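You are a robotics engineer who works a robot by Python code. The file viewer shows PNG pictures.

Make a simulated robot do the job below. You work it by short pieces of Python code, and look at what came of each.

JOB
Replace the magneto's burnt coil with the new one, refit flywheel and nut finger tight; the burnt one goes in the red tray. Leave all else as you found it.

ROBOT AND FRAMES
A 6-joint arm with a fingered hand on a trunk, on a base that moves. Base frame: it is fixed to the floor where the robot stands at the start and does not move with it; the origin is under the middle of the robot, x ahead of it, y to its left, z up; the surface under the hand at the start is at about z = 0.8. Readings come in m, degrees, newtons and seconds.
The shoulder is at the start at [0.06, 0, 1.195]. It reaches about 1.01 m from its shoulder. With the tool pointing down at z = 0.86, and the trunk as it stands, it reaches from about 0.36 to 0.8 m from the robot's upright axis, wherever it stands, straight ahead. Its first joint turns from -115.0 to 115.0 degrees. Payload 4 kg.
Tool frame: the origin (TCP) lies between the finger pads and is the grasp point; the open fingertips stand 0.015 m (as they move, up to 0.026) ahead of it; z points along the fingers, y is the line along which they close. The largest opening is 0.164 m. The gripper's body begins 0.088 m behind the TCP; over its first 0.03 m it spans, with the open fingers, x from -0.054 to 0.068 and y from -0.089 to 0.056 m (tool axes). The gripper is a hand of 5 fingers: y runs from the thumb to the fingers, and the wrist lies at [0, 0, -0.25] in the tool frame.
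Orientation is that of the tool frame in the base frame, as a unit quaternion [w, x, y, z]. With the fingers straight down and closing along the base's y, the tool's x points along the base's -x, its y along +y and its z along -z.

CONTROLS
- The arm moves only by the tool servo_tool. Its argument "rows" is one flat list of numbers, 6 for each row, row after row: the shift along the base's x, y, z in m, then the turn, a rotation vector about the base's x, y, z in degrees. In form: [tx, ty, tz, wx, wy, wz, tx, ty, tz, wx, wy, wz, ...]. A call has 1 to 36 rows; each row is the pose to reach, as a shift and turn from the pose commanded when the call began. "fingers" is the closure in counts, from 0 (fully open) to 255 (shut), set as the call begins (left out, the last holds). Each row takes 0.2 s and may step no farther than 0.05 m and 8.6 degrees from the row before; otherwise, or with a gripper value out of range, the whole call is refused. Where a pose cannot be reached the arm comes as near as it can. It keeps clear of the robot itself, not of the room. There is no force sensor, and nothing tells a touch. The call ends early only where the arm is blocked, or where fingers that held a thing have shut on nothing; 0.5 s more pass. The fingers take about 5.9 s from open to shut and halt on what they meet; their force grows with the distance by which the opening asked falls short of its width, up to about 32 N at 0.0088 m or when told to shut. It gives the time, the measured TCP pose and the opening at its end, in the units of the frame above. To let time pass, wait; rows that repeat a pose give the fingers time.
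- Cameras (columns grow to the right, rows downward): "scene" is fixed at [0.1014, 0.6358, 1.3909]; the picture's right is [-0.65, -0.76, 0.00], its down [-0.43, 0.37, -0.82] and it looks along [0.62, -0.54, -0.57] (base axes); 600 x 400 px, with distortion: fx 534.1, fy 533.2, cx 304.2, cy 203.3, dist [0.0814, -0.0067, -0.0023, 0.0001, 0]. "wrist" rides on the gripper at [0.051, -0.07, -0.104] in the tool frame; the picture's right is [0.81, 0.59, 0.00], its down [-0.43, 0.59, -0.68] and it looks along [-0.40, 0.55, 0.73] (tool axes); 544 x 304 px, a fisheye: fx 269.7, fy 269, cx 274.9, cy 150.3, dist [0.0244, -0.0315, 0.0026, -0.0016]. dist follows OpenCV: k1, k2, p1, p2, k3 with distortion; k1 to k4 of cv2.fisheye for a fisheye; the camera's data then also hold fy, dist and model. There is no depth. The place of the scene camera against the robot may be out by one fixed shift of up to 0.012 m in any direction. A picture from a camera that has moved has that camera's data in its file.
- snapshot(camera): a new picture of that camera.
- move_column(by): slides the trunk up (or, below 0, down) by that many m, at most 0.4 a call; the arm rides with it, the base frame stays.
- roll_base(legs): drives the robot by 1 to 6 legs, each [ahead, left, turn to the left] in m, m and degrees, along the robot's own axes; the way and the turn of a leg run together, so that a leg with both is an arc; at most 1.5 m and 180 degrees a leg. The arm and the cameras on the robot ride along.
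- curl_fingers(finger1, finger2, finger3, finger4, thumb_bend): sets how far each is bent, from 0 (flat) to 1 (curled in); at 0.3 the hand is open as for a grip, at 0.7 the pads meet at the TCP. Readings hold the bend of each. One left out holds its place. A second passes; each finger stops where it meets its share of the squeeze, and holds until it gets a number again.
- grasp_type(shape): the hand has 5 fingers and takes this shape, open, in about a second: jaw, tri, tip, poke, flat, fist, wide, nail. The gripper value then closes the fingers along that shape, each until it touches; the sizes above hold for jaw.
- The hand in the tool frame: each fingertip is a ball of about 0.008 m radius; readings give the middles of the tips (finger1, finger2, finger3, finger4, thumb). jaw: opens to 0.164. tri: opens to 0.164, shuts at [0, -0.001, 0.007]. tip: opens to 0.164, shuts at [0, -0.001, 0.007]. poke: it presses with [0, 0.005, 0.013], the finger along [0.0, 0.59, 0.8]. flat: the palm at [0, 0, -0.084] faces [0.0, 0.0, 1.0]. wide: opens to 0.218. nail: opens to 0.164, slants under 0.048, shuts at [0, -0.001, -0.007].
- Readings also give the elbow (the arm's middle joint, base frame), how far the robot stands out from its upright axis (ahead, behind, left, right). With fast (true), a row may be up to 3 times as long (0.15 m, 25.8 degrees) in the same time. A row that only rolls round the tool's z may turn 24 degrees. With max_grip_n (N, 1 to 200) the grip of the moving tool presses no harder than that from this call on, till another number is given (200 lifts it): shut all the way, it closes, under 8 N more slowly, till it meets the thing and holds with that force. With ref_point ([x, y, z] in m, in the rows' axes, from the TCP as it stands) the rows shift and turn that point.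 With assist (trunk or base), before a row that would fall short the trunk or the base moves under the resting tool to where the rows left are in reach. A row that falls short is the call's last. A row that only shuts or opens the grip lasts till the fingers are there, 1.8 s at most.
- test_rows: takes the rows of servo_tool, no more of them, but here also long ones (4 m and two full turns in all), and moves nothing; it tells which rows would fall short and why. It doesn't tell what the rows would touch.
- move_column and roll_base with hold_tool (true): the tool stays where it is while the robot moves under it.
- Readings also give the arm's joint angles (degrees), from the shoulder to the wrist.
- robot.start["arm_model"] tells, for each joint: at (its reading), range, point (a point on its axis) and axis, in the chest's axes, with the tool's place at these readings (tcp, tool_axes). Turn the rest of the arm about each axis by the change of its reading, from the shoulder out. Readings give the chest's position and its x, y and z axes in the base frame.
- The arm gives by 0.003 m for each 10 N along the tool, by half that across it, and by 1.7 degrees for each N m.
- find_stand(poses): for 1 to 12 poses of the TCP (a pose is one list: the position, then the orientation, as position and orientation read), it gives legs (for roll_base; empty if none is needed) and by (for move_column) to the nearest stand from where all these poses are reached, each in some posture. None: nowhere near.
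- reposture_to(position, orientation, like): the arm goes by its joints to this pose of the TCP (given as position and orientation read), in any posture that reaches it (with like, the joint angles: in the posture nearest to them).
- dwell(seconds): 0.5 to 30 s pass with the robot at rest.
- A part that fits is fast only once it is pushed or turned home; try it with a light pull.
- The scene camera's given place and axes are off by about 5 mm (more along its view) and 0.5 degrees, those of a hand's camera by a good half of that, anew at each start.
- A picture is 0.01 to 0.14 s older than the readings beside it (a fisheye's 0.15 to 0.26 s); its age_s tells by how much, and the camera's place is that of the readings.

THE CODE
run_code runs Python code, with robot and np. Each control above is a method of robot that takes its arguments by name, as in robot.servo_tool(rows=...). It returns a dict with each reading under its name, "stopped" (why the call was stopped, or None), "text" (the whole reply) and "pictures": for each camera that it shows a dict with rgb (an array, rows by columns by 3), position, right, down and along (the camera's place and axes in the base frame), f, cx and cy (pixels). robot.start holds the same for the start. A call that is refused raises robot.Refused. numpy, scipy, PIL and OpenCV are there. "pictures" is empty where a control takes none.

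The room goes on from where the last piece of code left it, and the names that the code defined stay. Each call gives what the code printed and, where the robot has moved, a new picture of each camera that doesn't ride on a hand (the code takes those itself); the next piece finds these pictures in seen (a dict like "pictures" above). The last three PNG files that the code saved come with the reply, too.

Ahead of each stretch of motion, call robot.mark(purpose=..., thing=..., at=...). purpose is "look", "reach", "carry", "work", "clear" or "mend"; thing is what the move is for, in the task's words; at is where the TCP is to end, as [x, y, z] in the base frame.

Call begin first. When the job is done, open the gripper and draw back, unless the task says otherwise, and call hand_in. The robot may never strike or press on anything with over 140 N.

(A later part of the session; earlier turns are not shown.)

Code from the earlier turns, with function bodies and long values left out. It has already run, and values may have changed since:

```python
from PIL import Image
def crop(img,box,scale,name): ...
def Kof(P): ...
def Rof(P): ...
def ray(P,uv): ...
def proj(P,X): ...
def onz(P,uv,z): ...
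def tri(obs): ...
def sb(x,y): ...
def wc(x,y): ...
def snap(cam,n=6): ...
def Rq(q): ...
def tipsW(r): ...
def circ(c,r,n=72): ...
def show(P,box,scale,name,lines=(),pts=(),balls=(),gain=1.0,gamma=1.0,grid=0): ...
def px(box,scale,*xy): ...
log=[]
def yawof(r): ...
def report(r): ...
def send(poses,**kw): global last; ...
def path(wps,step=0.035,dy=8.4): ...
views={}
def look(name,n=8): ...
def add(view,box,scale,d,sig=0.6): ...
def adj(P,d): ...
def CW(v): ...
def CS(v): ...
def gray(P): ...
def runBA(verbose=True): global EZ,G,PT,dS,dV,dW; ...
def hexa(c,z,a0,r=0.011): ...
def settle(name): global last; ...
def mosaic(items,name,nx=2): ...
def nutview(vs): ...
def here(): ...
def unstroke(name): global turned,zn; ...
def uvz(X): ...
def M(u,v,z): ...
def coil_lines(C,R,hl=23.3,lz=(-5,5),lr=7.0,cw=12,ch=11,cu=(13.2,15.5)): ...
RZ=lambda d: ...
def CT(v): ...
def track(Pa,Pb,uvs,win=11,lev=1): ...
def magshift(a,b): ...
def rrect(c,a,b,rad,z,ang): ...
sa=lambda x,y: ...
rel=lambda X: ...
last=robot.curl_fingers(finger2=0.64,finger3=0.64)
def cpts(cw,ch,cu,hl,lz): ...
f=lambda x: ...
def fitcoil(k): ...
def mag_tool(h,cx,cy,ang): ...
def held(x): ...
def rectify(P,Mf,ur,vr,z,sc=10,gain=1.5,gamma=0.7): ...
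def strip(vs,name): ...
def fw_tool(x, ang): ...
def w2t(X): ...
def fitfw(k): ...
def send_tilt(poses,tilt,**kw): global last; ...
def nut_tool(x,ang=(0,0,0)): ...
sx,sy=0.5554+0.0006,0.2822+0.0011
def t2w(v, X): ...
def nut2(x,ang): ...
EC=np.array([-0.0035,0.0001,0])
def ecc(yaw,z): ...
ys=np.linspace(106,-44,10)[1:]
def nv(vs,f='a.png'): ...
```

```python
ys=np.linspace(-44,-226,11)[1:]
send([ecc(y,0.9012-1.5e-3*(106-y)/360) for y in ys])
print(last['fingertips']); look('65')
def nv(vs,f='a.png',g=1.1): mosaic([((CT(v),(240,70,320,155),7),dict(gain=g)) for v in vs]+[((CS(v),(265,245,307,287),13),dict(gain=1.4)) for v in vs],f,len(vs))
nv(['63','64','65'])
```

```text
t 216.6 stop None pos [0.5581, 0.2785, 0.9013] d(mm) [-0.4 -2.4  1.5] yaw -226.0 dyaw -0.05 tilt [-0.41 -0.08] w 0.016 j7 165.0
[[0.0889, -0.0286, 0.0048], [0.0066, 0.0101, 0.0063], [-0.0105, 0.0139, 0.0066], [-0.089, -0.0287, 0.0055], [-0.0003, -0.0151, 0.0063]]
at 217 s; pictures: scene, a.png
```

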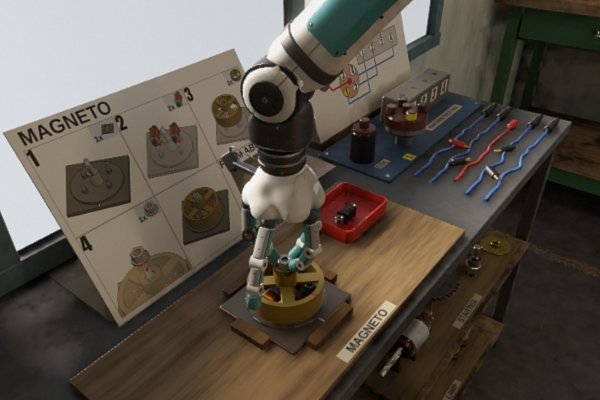

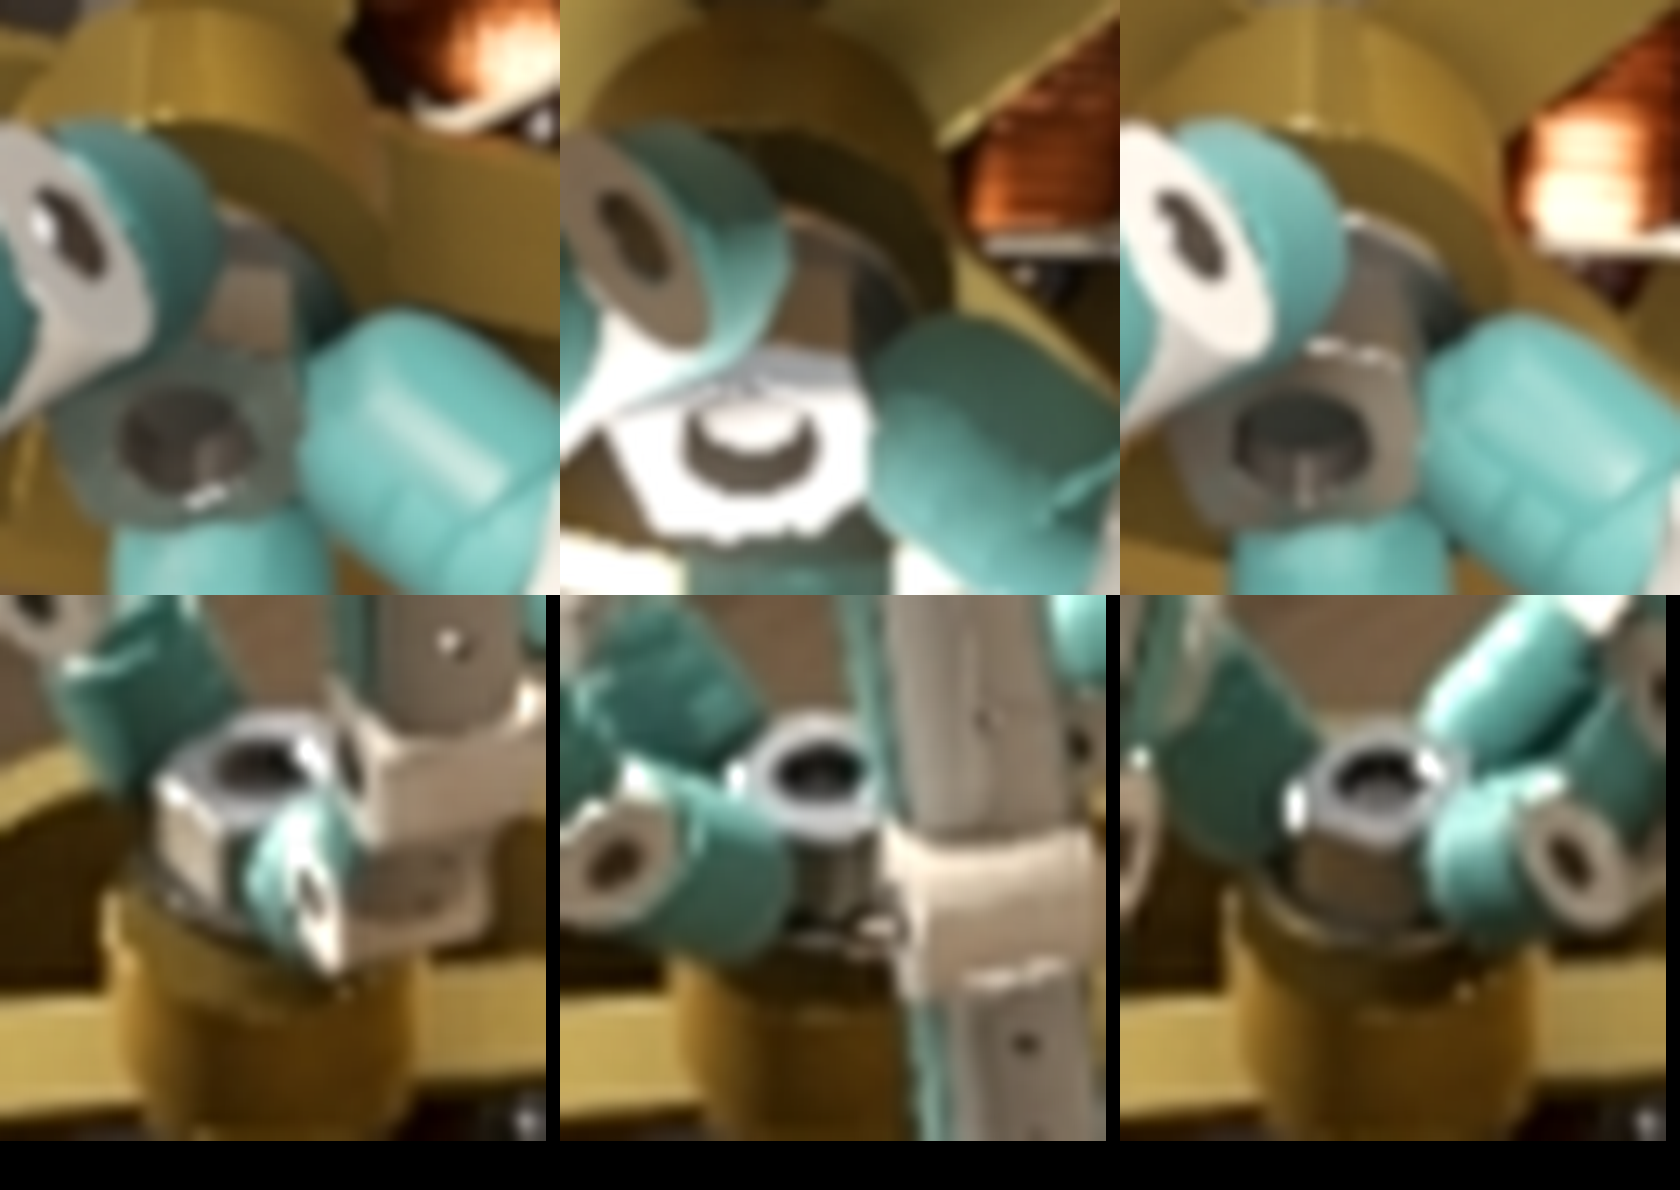

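```python
z=0.9003
send([here(),here()]+path([(sx,sy,z,-226)])+path([(sx,sy,z,-226),(sx,sy,z,86)],dy=23)[1:],fingers=204)
look('66')
def nfit(v,top,rot,c=(556.0,281.5)):
    Ls=[hexa(np.array(c)/1000,top,rot,0.0107),circ([c[0]/1000,c[1]/1000,top],0.0052),circ([c[0]/1000,c[1]/1000,top-0.0115],0.013)]
    mosaic([((CW(v),(240,70,320,155),8),dict(gain=1.2)),((CW(v),(240,70,320,155),8),dict(gain=1.2,lines=Ls)),((CS(v),(265,245,307,287),15),dict(gain=1.4)),((CS(v),(265,245,307,287),15),dict(gain=1.4,lines=Ls))],'a.png',2)
nfit('66',0.8988,26)
```

```text
t 221.6 stop None pos [0.5563, 0.2811, 0.9019] d(mm) [ 0.3 -2.2  1.6] yaw 86.0 dyaw 0.03 tilt [0. 0.] w 0.0341 j7 -146.7
at 222 s; pictures: scene, a.png
```

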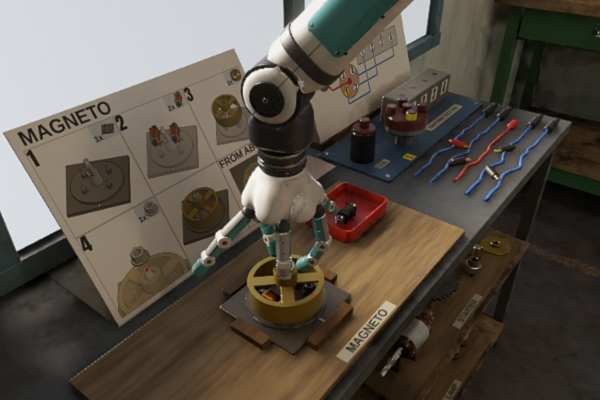

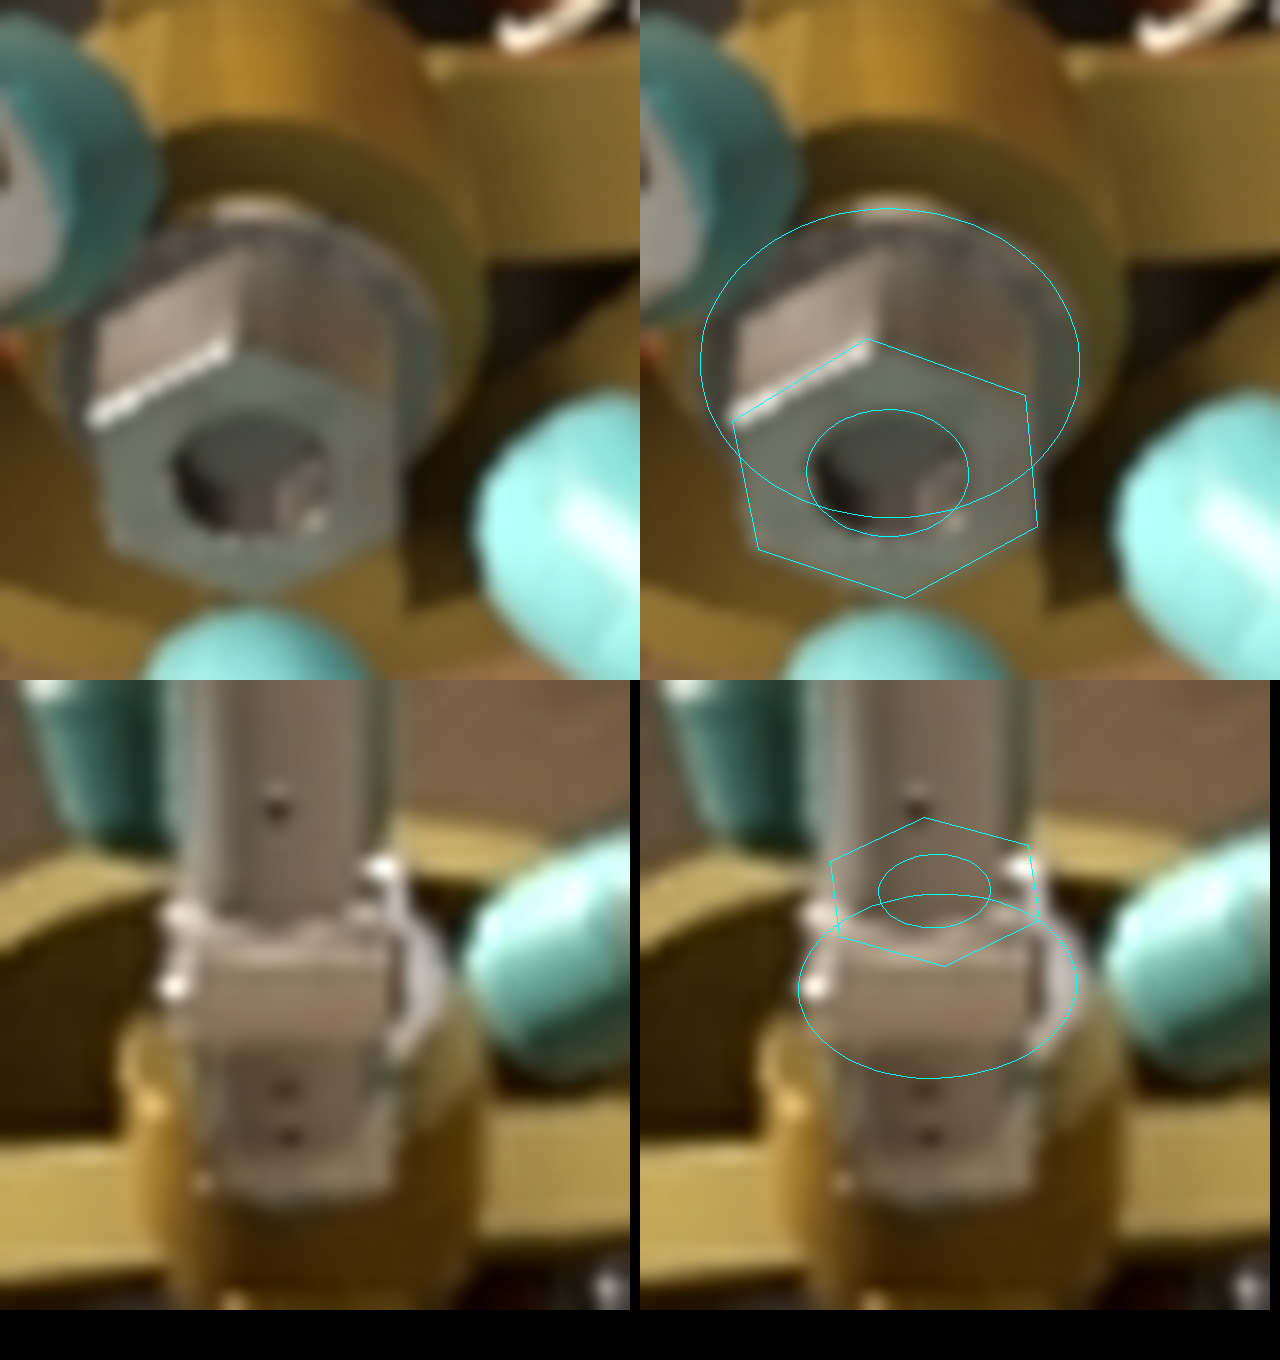

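```python
def stroke(z0,z1,y1=-214,g=14,dy=21):
    send([here(),here()]+path([(sx,sy,z1,y1)],dy=dy),fingers=255,max_grip_n=g); print(last['fingertips'])
def back(z,y=86):
    send([here(),here()]+path([(sx,sy,z,y)],dy=23.1),fingers=204)
stroke(0.9003,0.8990); look('67'); nv(['65','67'])
```

```text
t 226.5 stop None pos [0.5571, 0.2804, 0.901] d(mm) [ 1.1 -2.9  2. ] yaw -214.0 dyaw -0.08 tilt [ 0.26 -0.32] w 0.0162 j7 153.9
[[0.0884, -0.0294, 0.0054], [0.0071, 0.0115, 0.0056], [-0.0097, 0.0129, 0.0063], [-0.0892, -0.0288, 0.005], [-0.0004, -0.0152, 0.0062]]
at 226 s; pictures: scene, a.png
```

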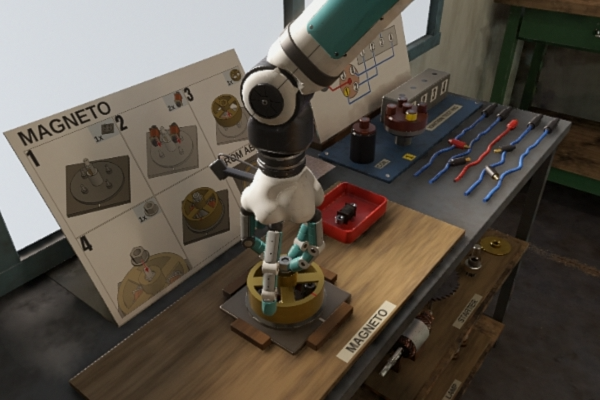

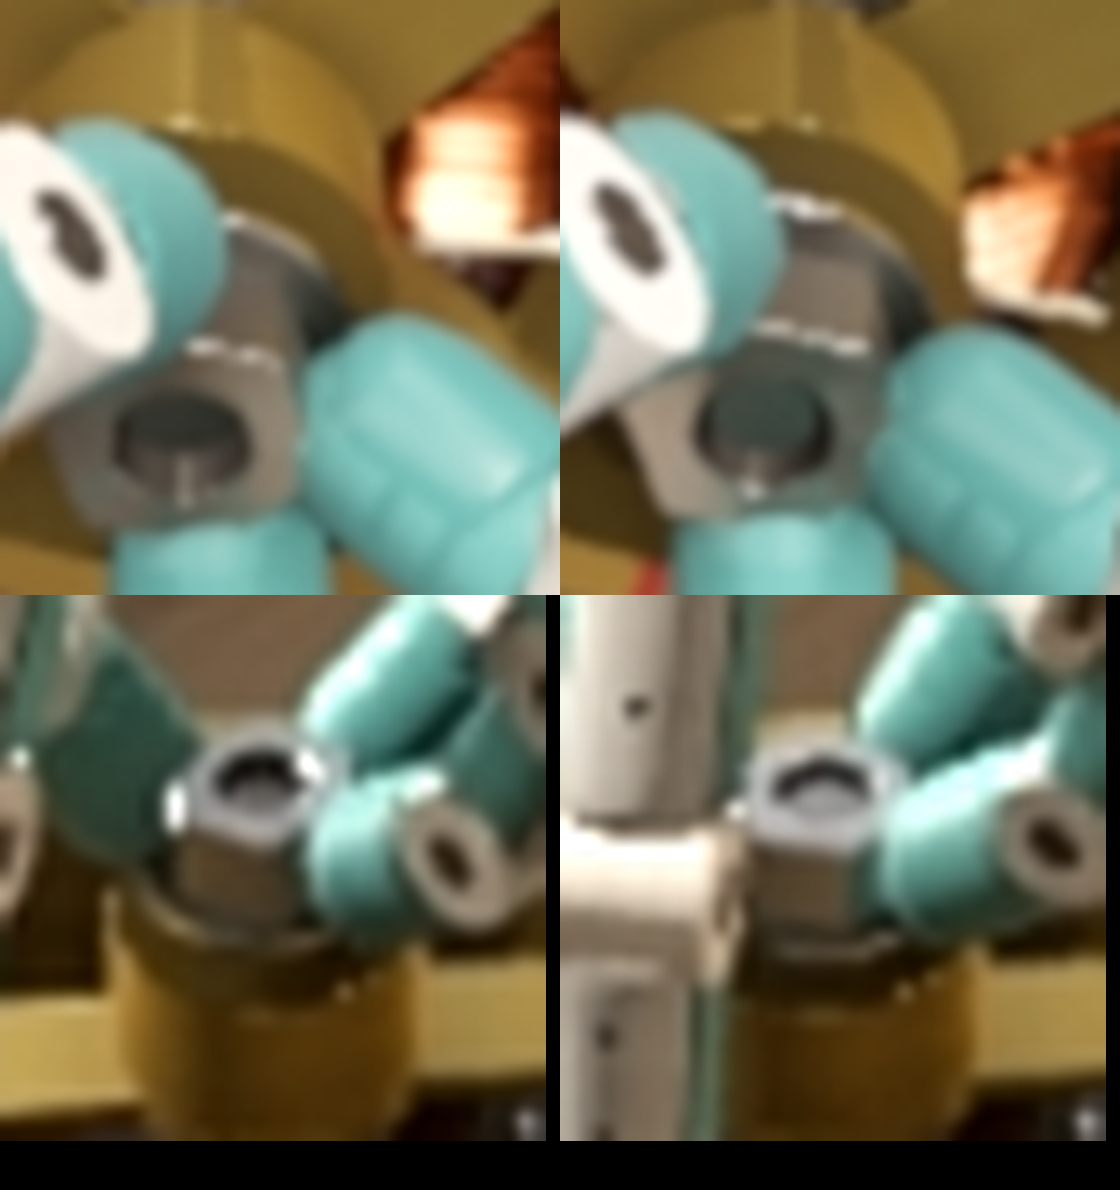

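```python
back(0.8988,98); look('68'); nfit('68',0.8976,38)
```

```text
t 231.0 stop None pos [0.5552, 0.2819, 0.8983] d(mm) [-0.8 -1.4 -0.5] yaw 98.0 dyaw 0.44 tilt [-0.22 -0.26] w 0.0347 j7 -158.9
at 231 s; pictures: scene, a.png
```

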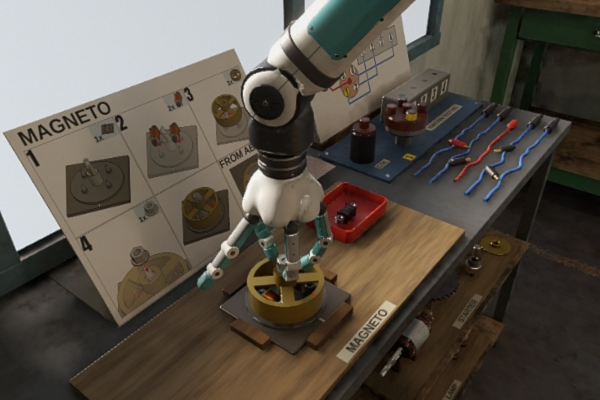

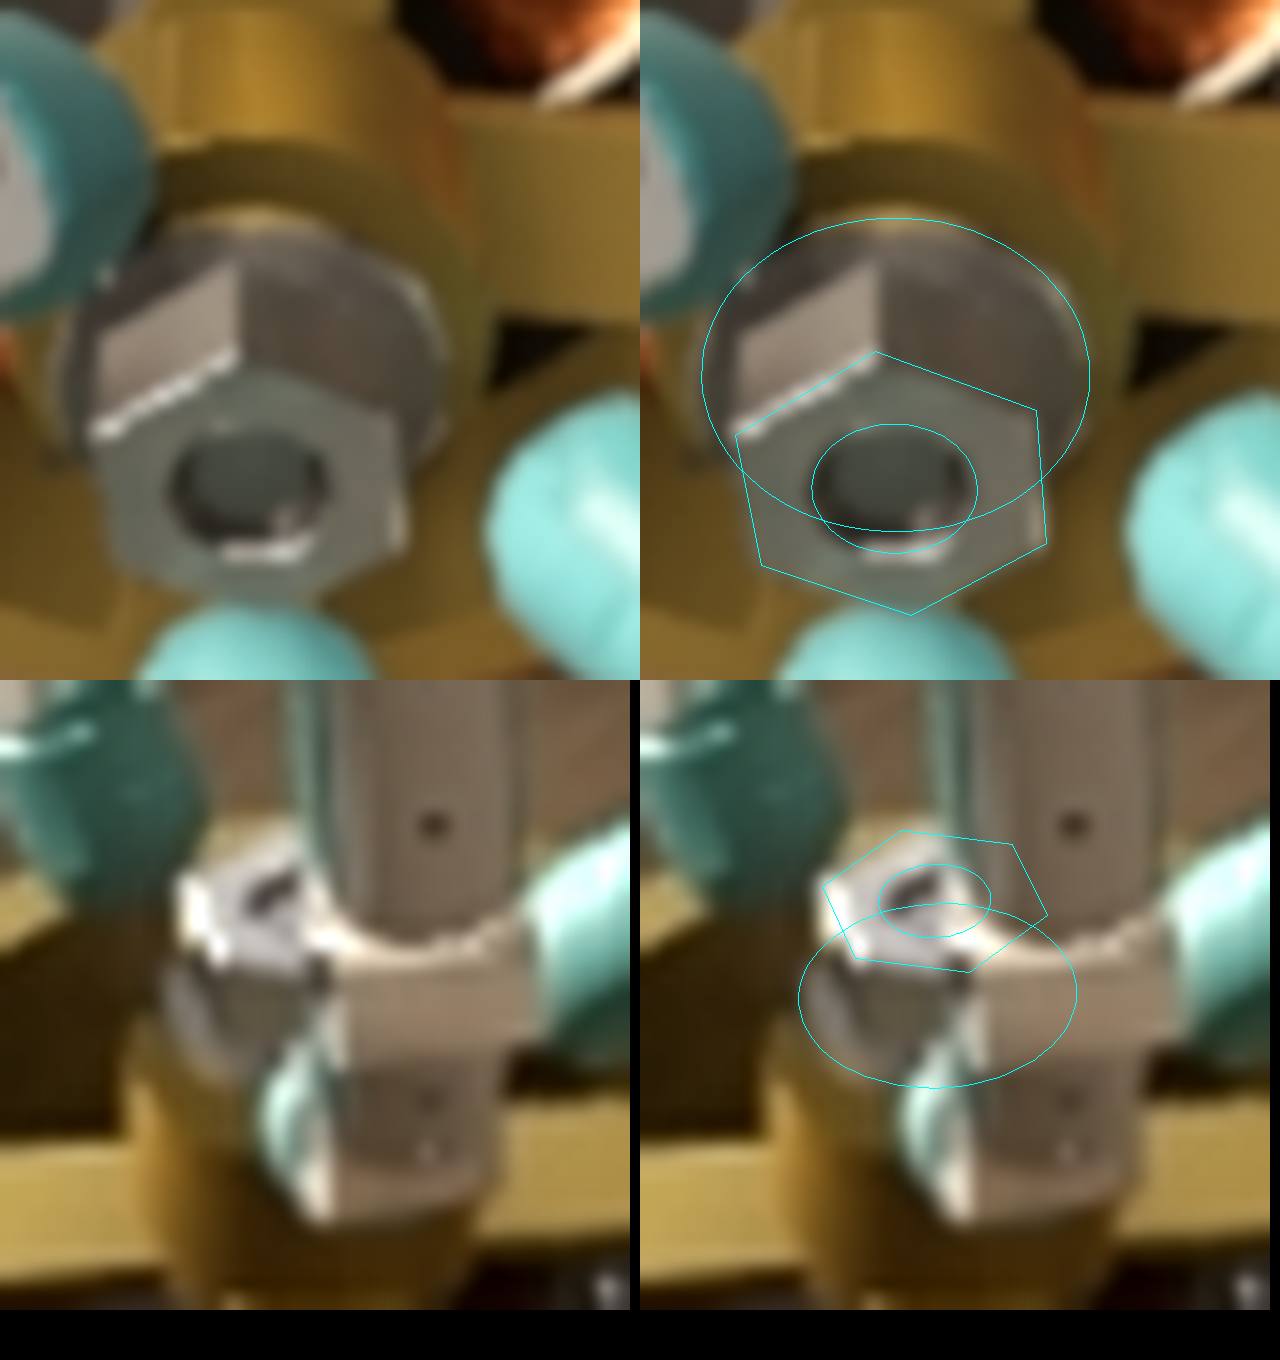

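```python
stroke(0.8988,0.8977); look('69'); back(0.8982,98); look('70'); nfit('70',0.8964,38); nv(['67','69'],'b.png')
```

```text
t 235.7 stop None pos [0.5574, 0.2808, 0.8989] d(mm) [ 1.4 -2.5  1.2] yaw -214.0 dyaw -0.55 tilt [ 0.08 -0.14] w 0.0156 j7 154.1
[[0.0889, -0.0289, 0.005], [0.0079, 0.0115, 0.006], [-0.009, 0.0127, 0.0069], [-0.0897, -0.0285, 0.0052], [0.0001, -0.0159, 0.0062]]
t 240.2 stop None pos [0.5565, 0.2807, 0.8993] d(mm) [ 0.5 -2.6  1.1] yaw 98.0 dyaw 0.19 tilt [-0.09  0.08] w 0.0345 j7 -158.9
at 240 s; pictures: scene, a.png, b.png
```

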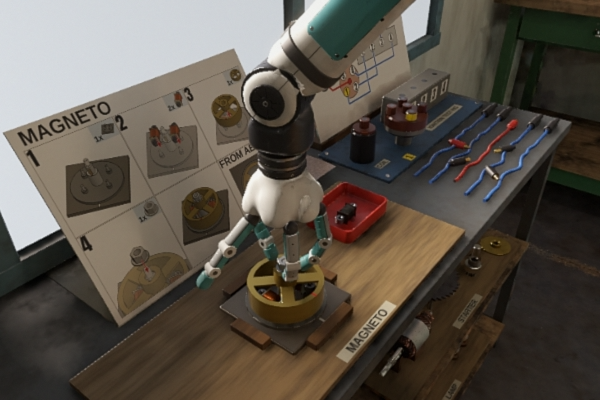

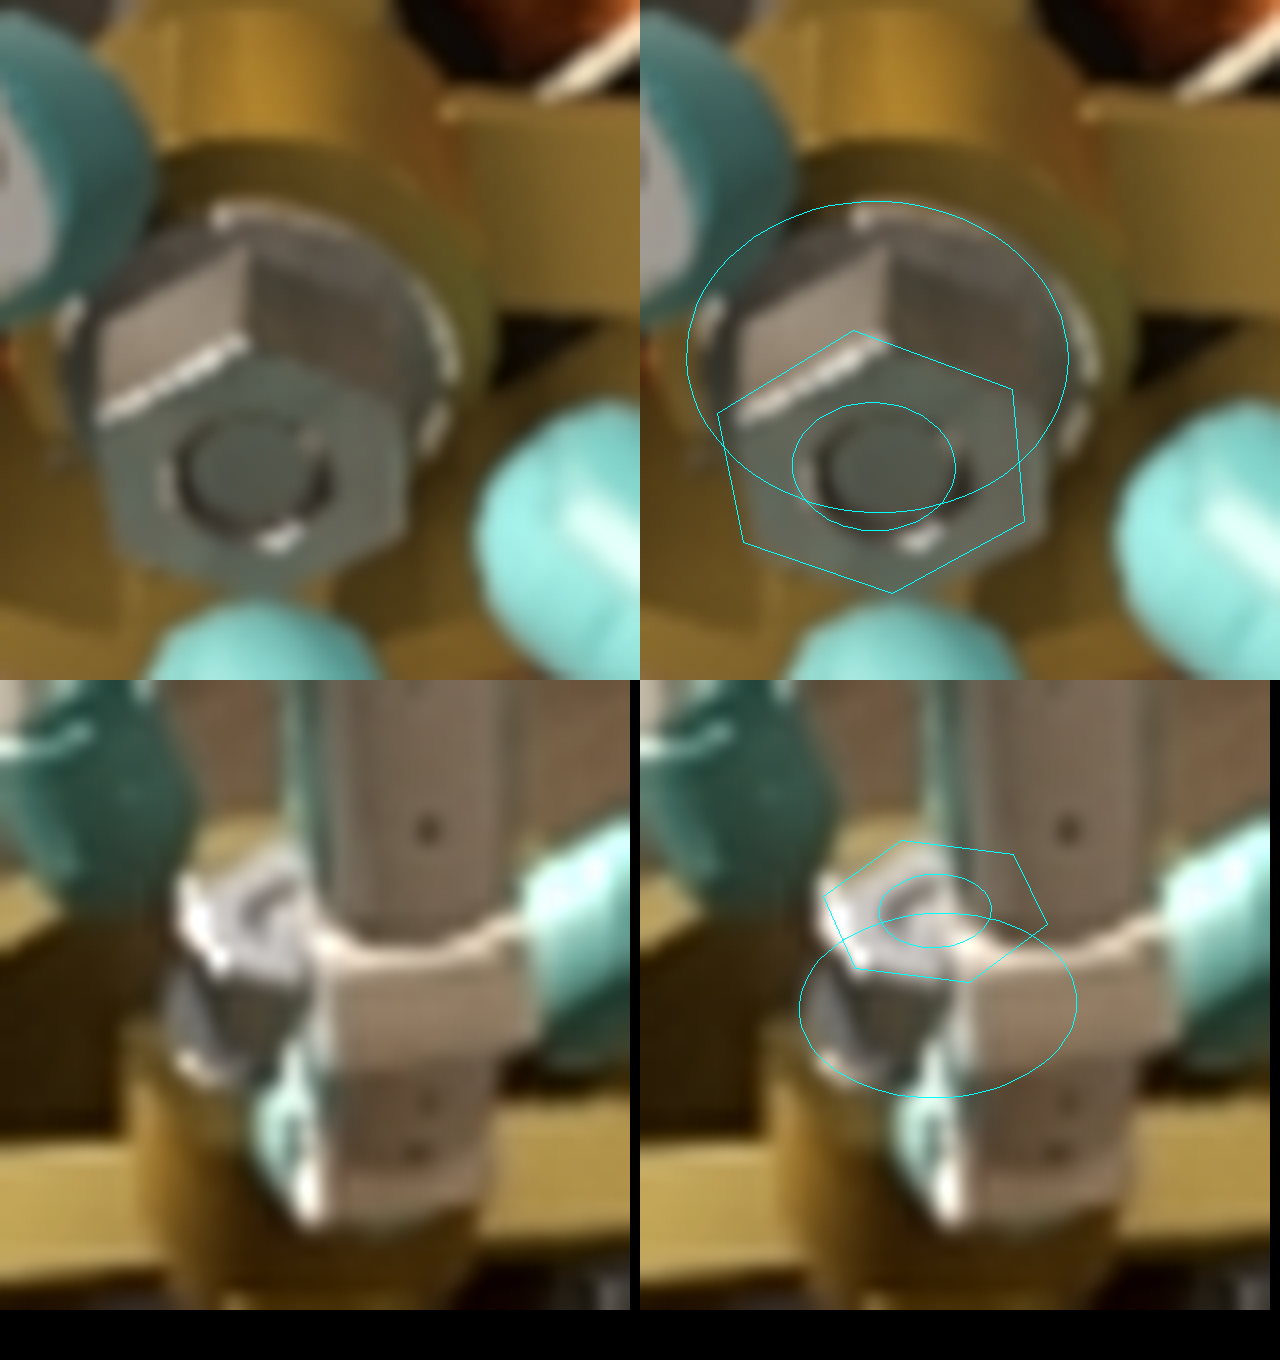

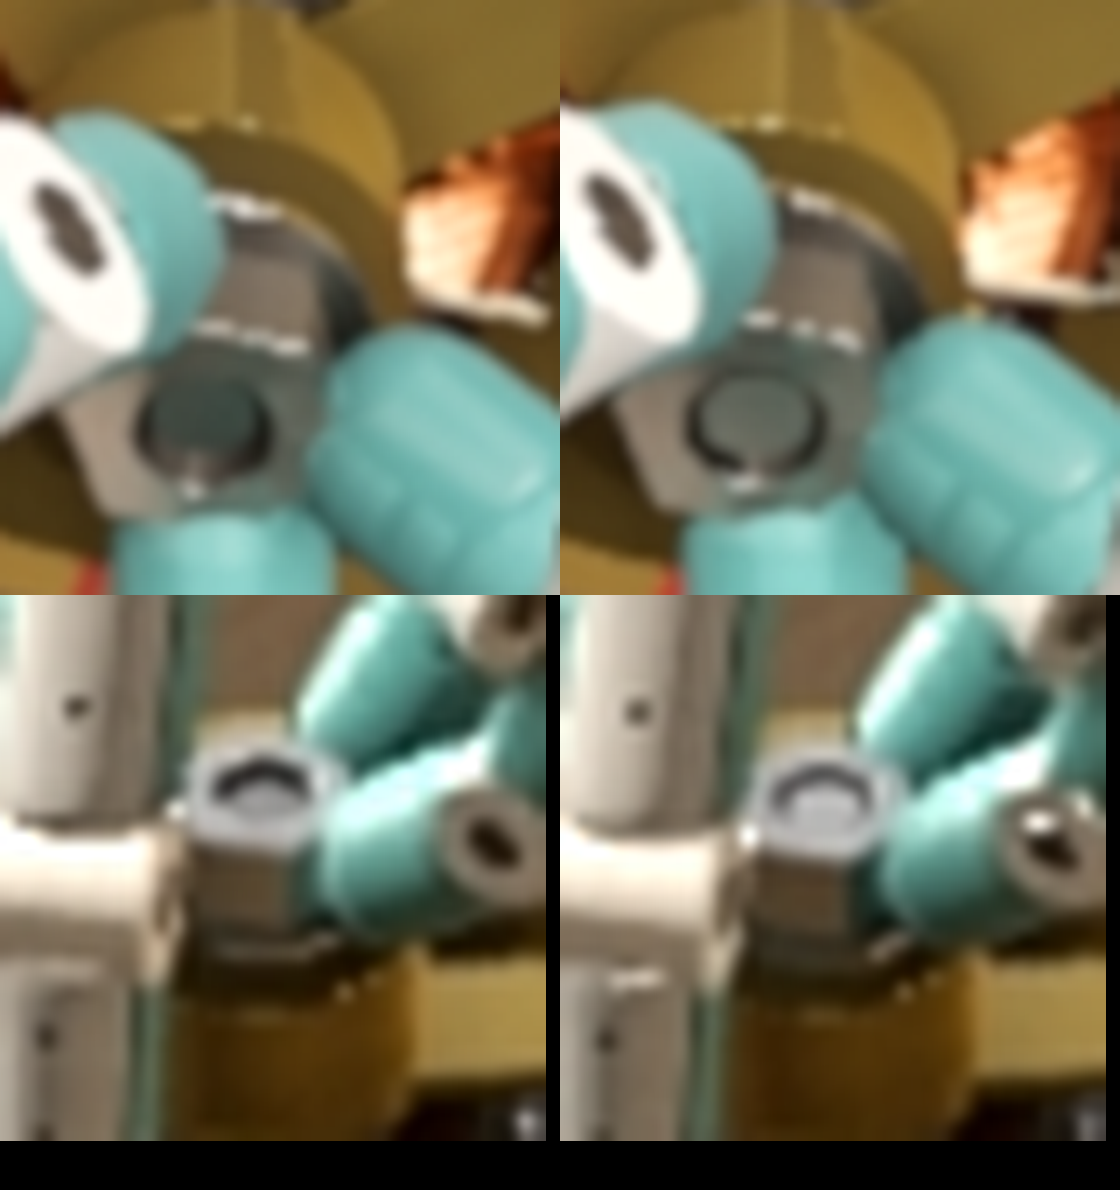

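```python
stroke(0.8982,0.8970,y1=-226,dy=21.7); look('71'); nv(['69','71','6'],'b.png')
```

```text
t 245.1 stop None pos [0.555, 0.2819, 0.8976] d(mm) [-1.  -1.4  0.6] yaw -226.0 dyaw -0.41 tilt [-0.35 -0.23] w 0.0163 j7 165.8
[[0.09, -0.0296, 0.0047], [0.0077, 0.0125, 0.0054], [-0.0086, 0.0125, 0.0066], [-0.0895, -0.0289, 0.0042], [0.0, -0.0169, 0.0058]]
at 245 s; pictures: scene, b.png
```

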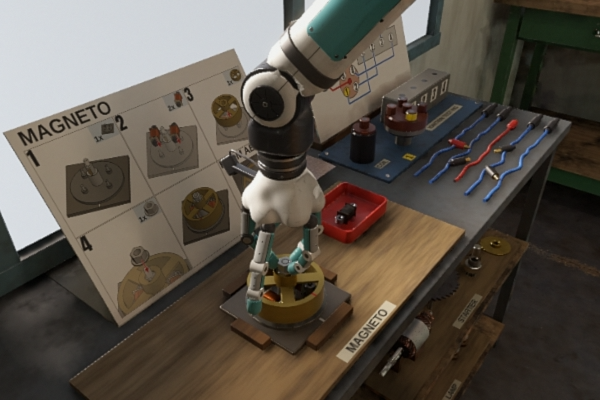

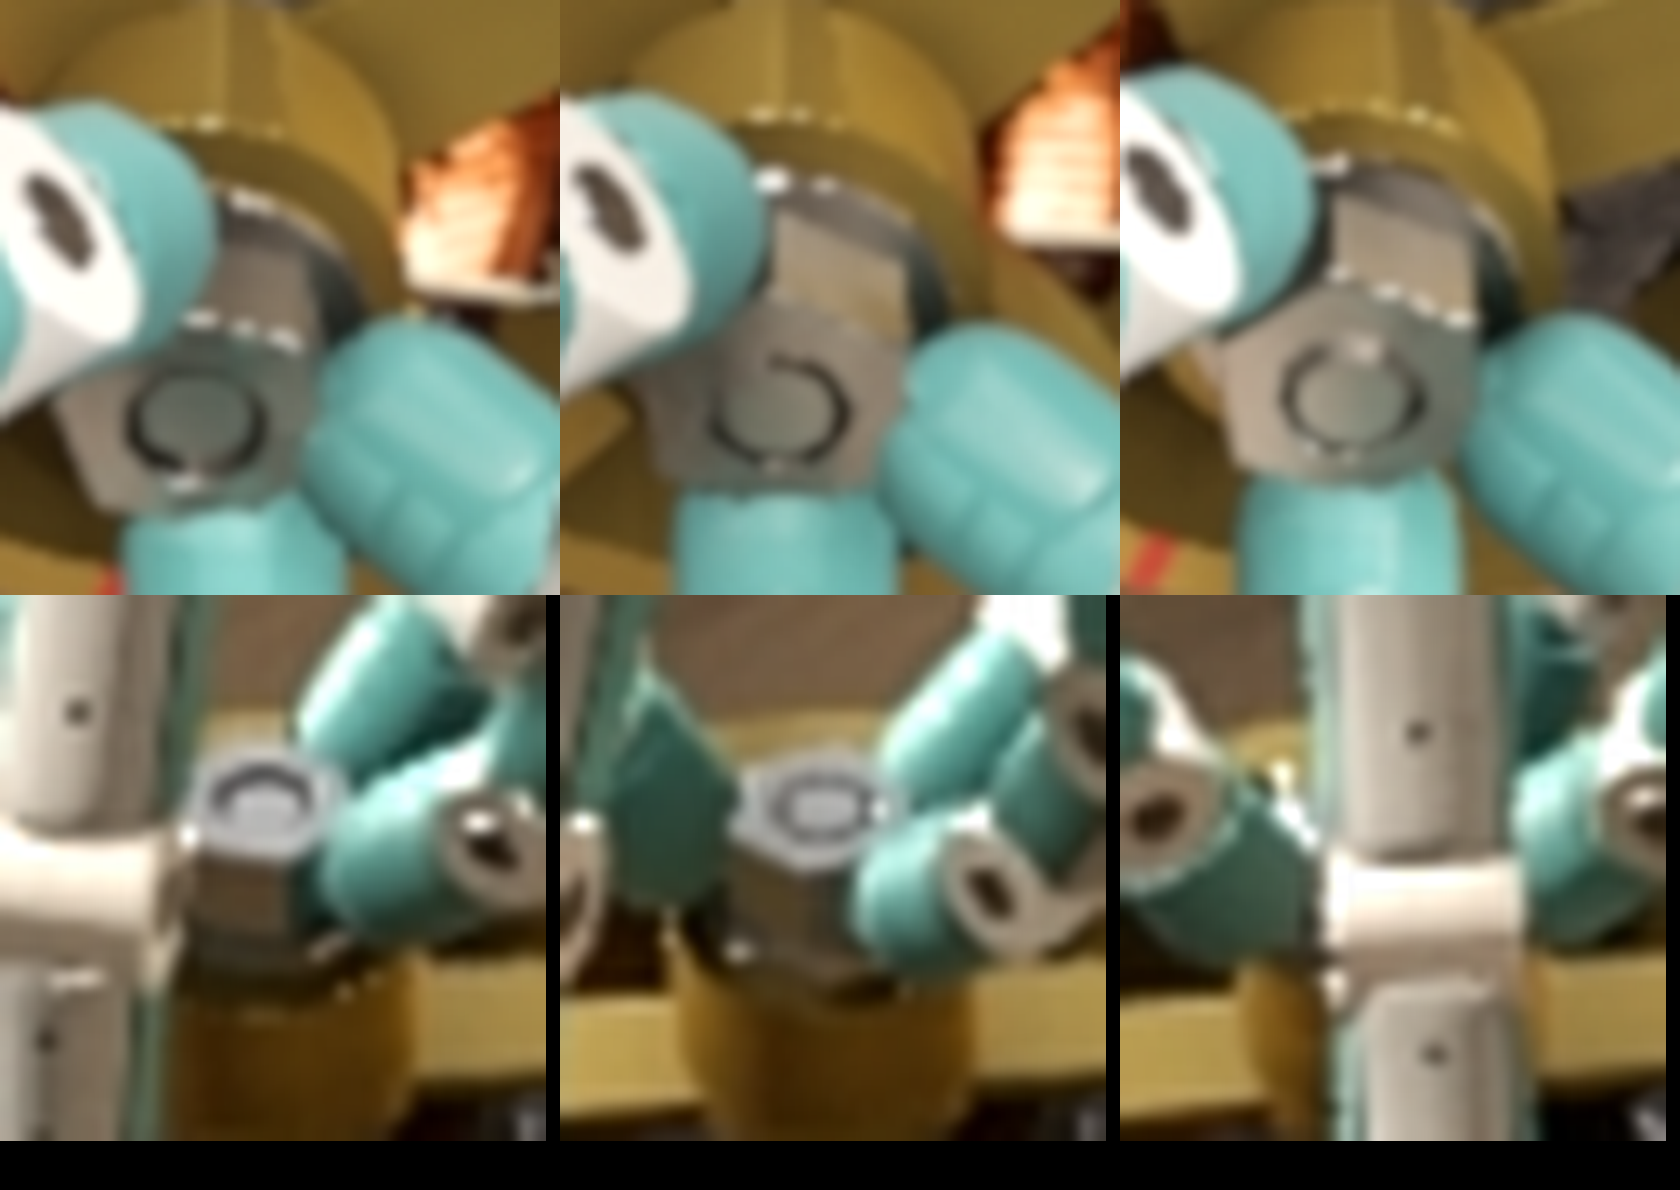

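```python
back(0.8972,79); look('72'); nfit('72',0.8950,19)
```

```text
t 249.6 stop None pos [0.5563, 0.2827, 0.8983] d(mm) [ 0.3 -0.6  1.1] yaw 79.0 dyaw 0.38 tilt [-0.25 -0.06] w 0.0338 j7 -140.1
at 250 s; pictures: scene, a.png
```

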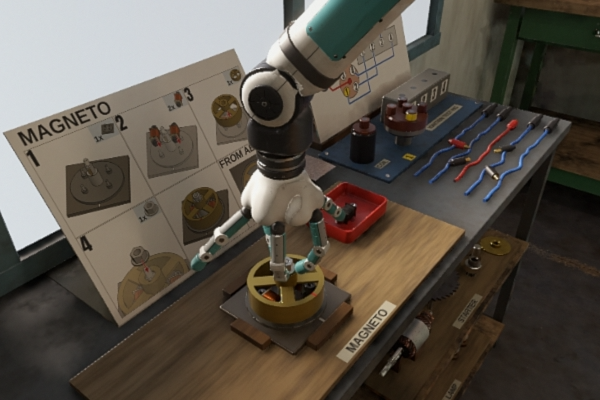

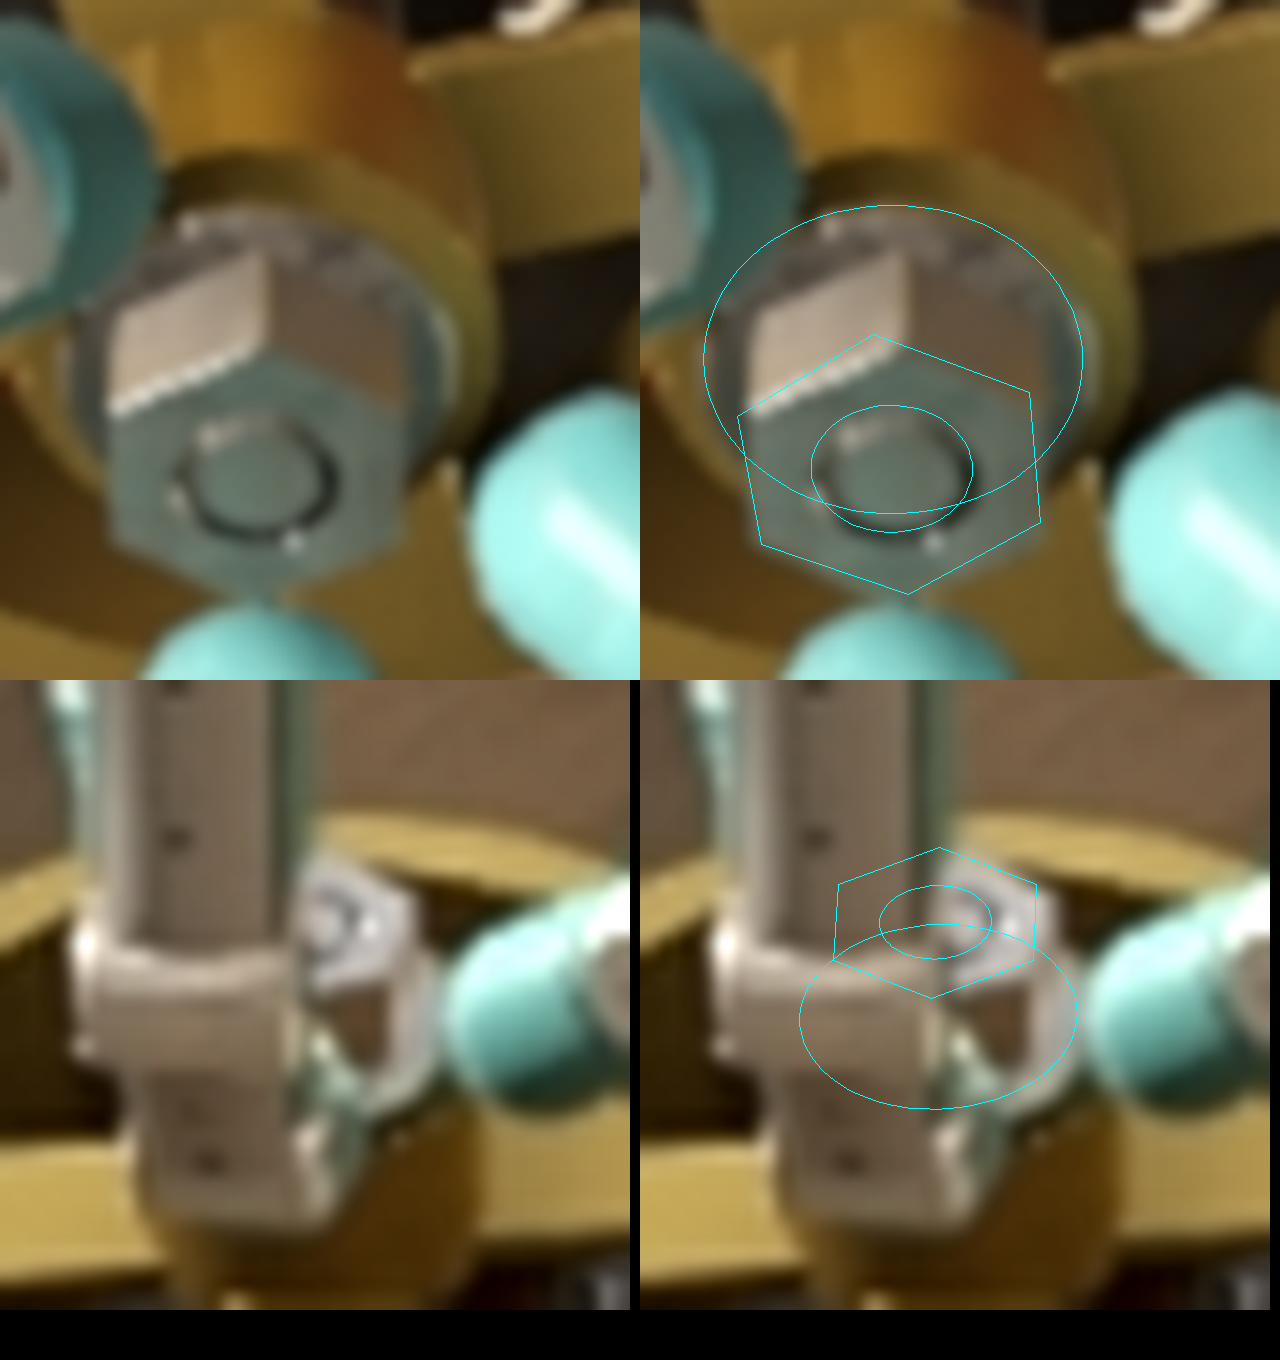

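```python
send([(sx,sy,0.8970,73),(sx,sy,0.8970,73),(sx,sy,0.8970,73)]+[(sx,sy,0.8970-0.0006*(i+1)/8,73-20*(i+1)) for i in range(8)],fingers=255,max_grip_n=28); print(last['fingertips'])
look('73'); nfit('73',0.8944,-87%60)
```

```text
t 252.2 stop None pos [0.5566, 0.2838, 0.8986] d(mm) [0.6 0.5 2.2] yaw -87.0 dyaw -0.24 tilt [0.08 0.24] w 0.0166 j7 26.6
[[0.089, -0.029, 0.0048], [0.0076, 0.0104, 0.0062], [-0.0082, 0.0142, 0.0053], [-0.0898, -0.0294, 0.0052], [0.0004, -0.0147, 0.0058]]
at 252 s; pictures: scene, a.png
```

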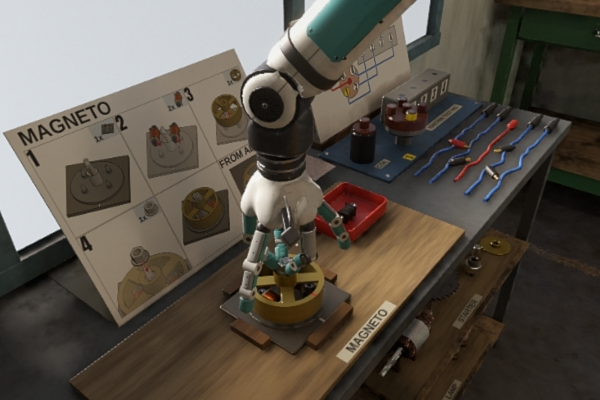

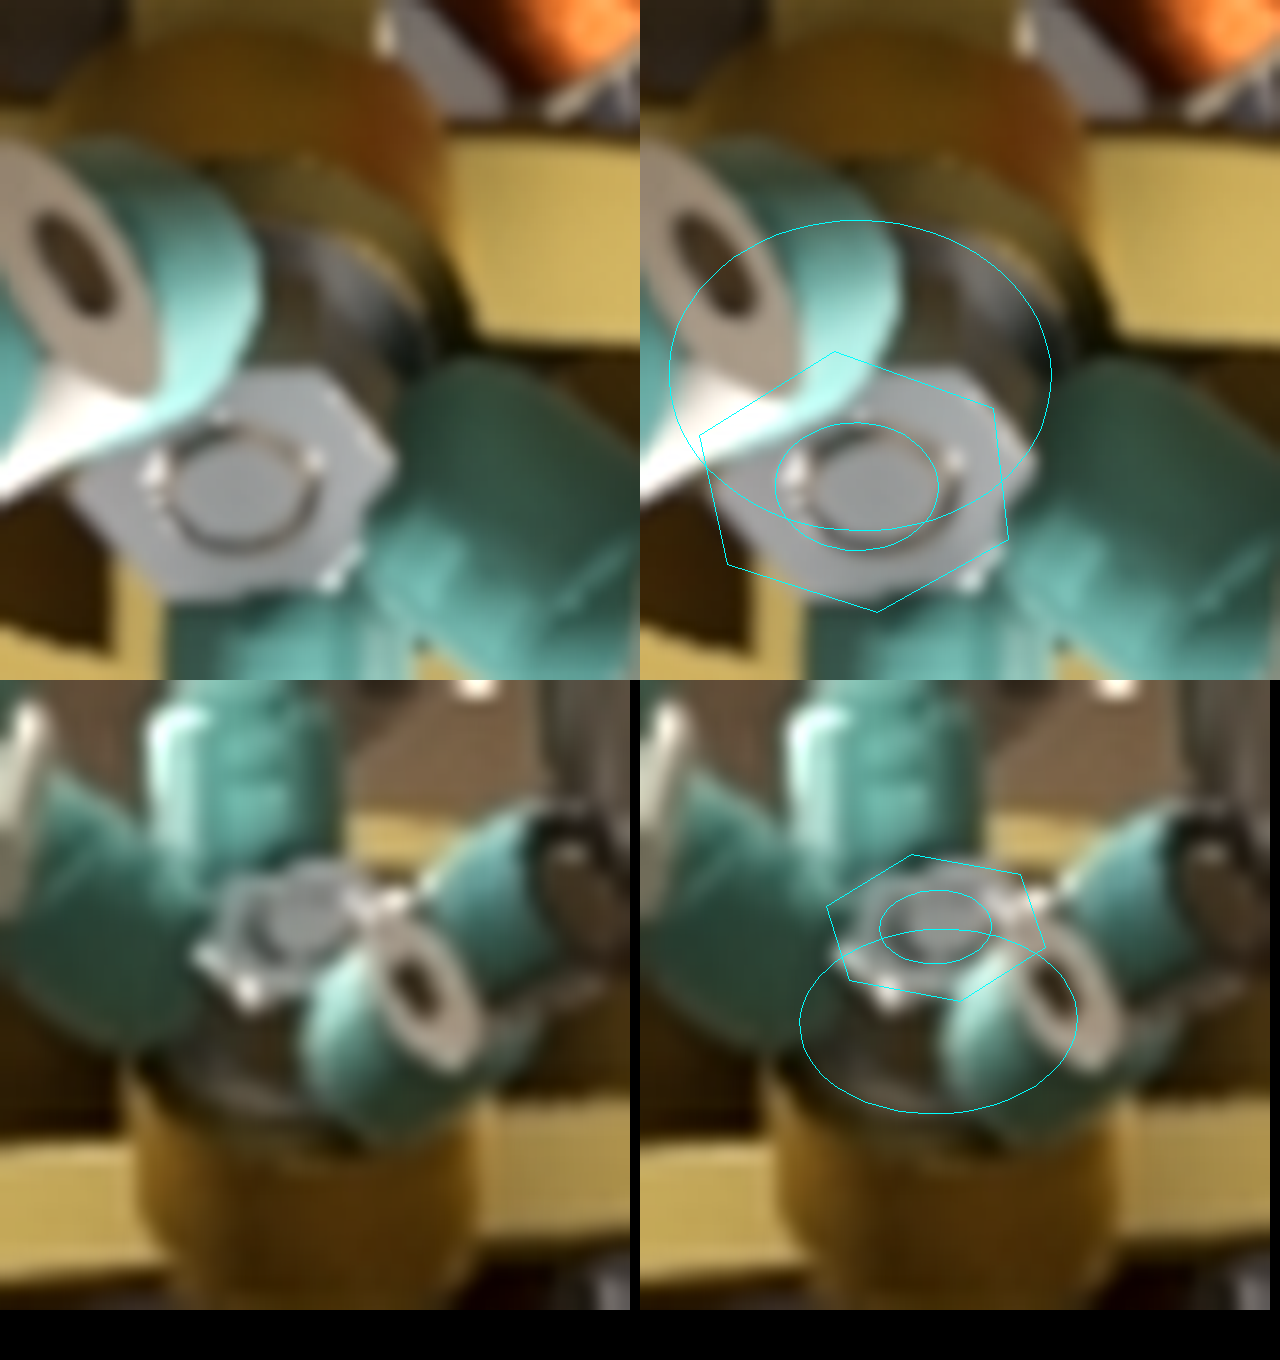

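```python
send(path([(sx,sy,0.8964,-117)],dy=10)); print(last['fingertips'])
look('74'); nfit('74',0.8942,58); nv(['73','74','6'],'b.png')
```

```text
t 253.2 stop None pos [0.5568, 0.2828, 0.8955] d(mm) [ 0.8 -0.5 -0.9] yaw -117.0 dyaw -0.07 tilt [0.2  0.12] w 0.0166 j7 56.7
[[0.089, -0.029, 0.0048], [0.0076, 0.0104, 0.0062], [-0.0082, 0.0142, 0.0053], [-0.0898, -0.0294, 0.0052], [0.0004, -0.0147, 0.0058]]
at 253 s; pictures: scene, a.png, b.png
```

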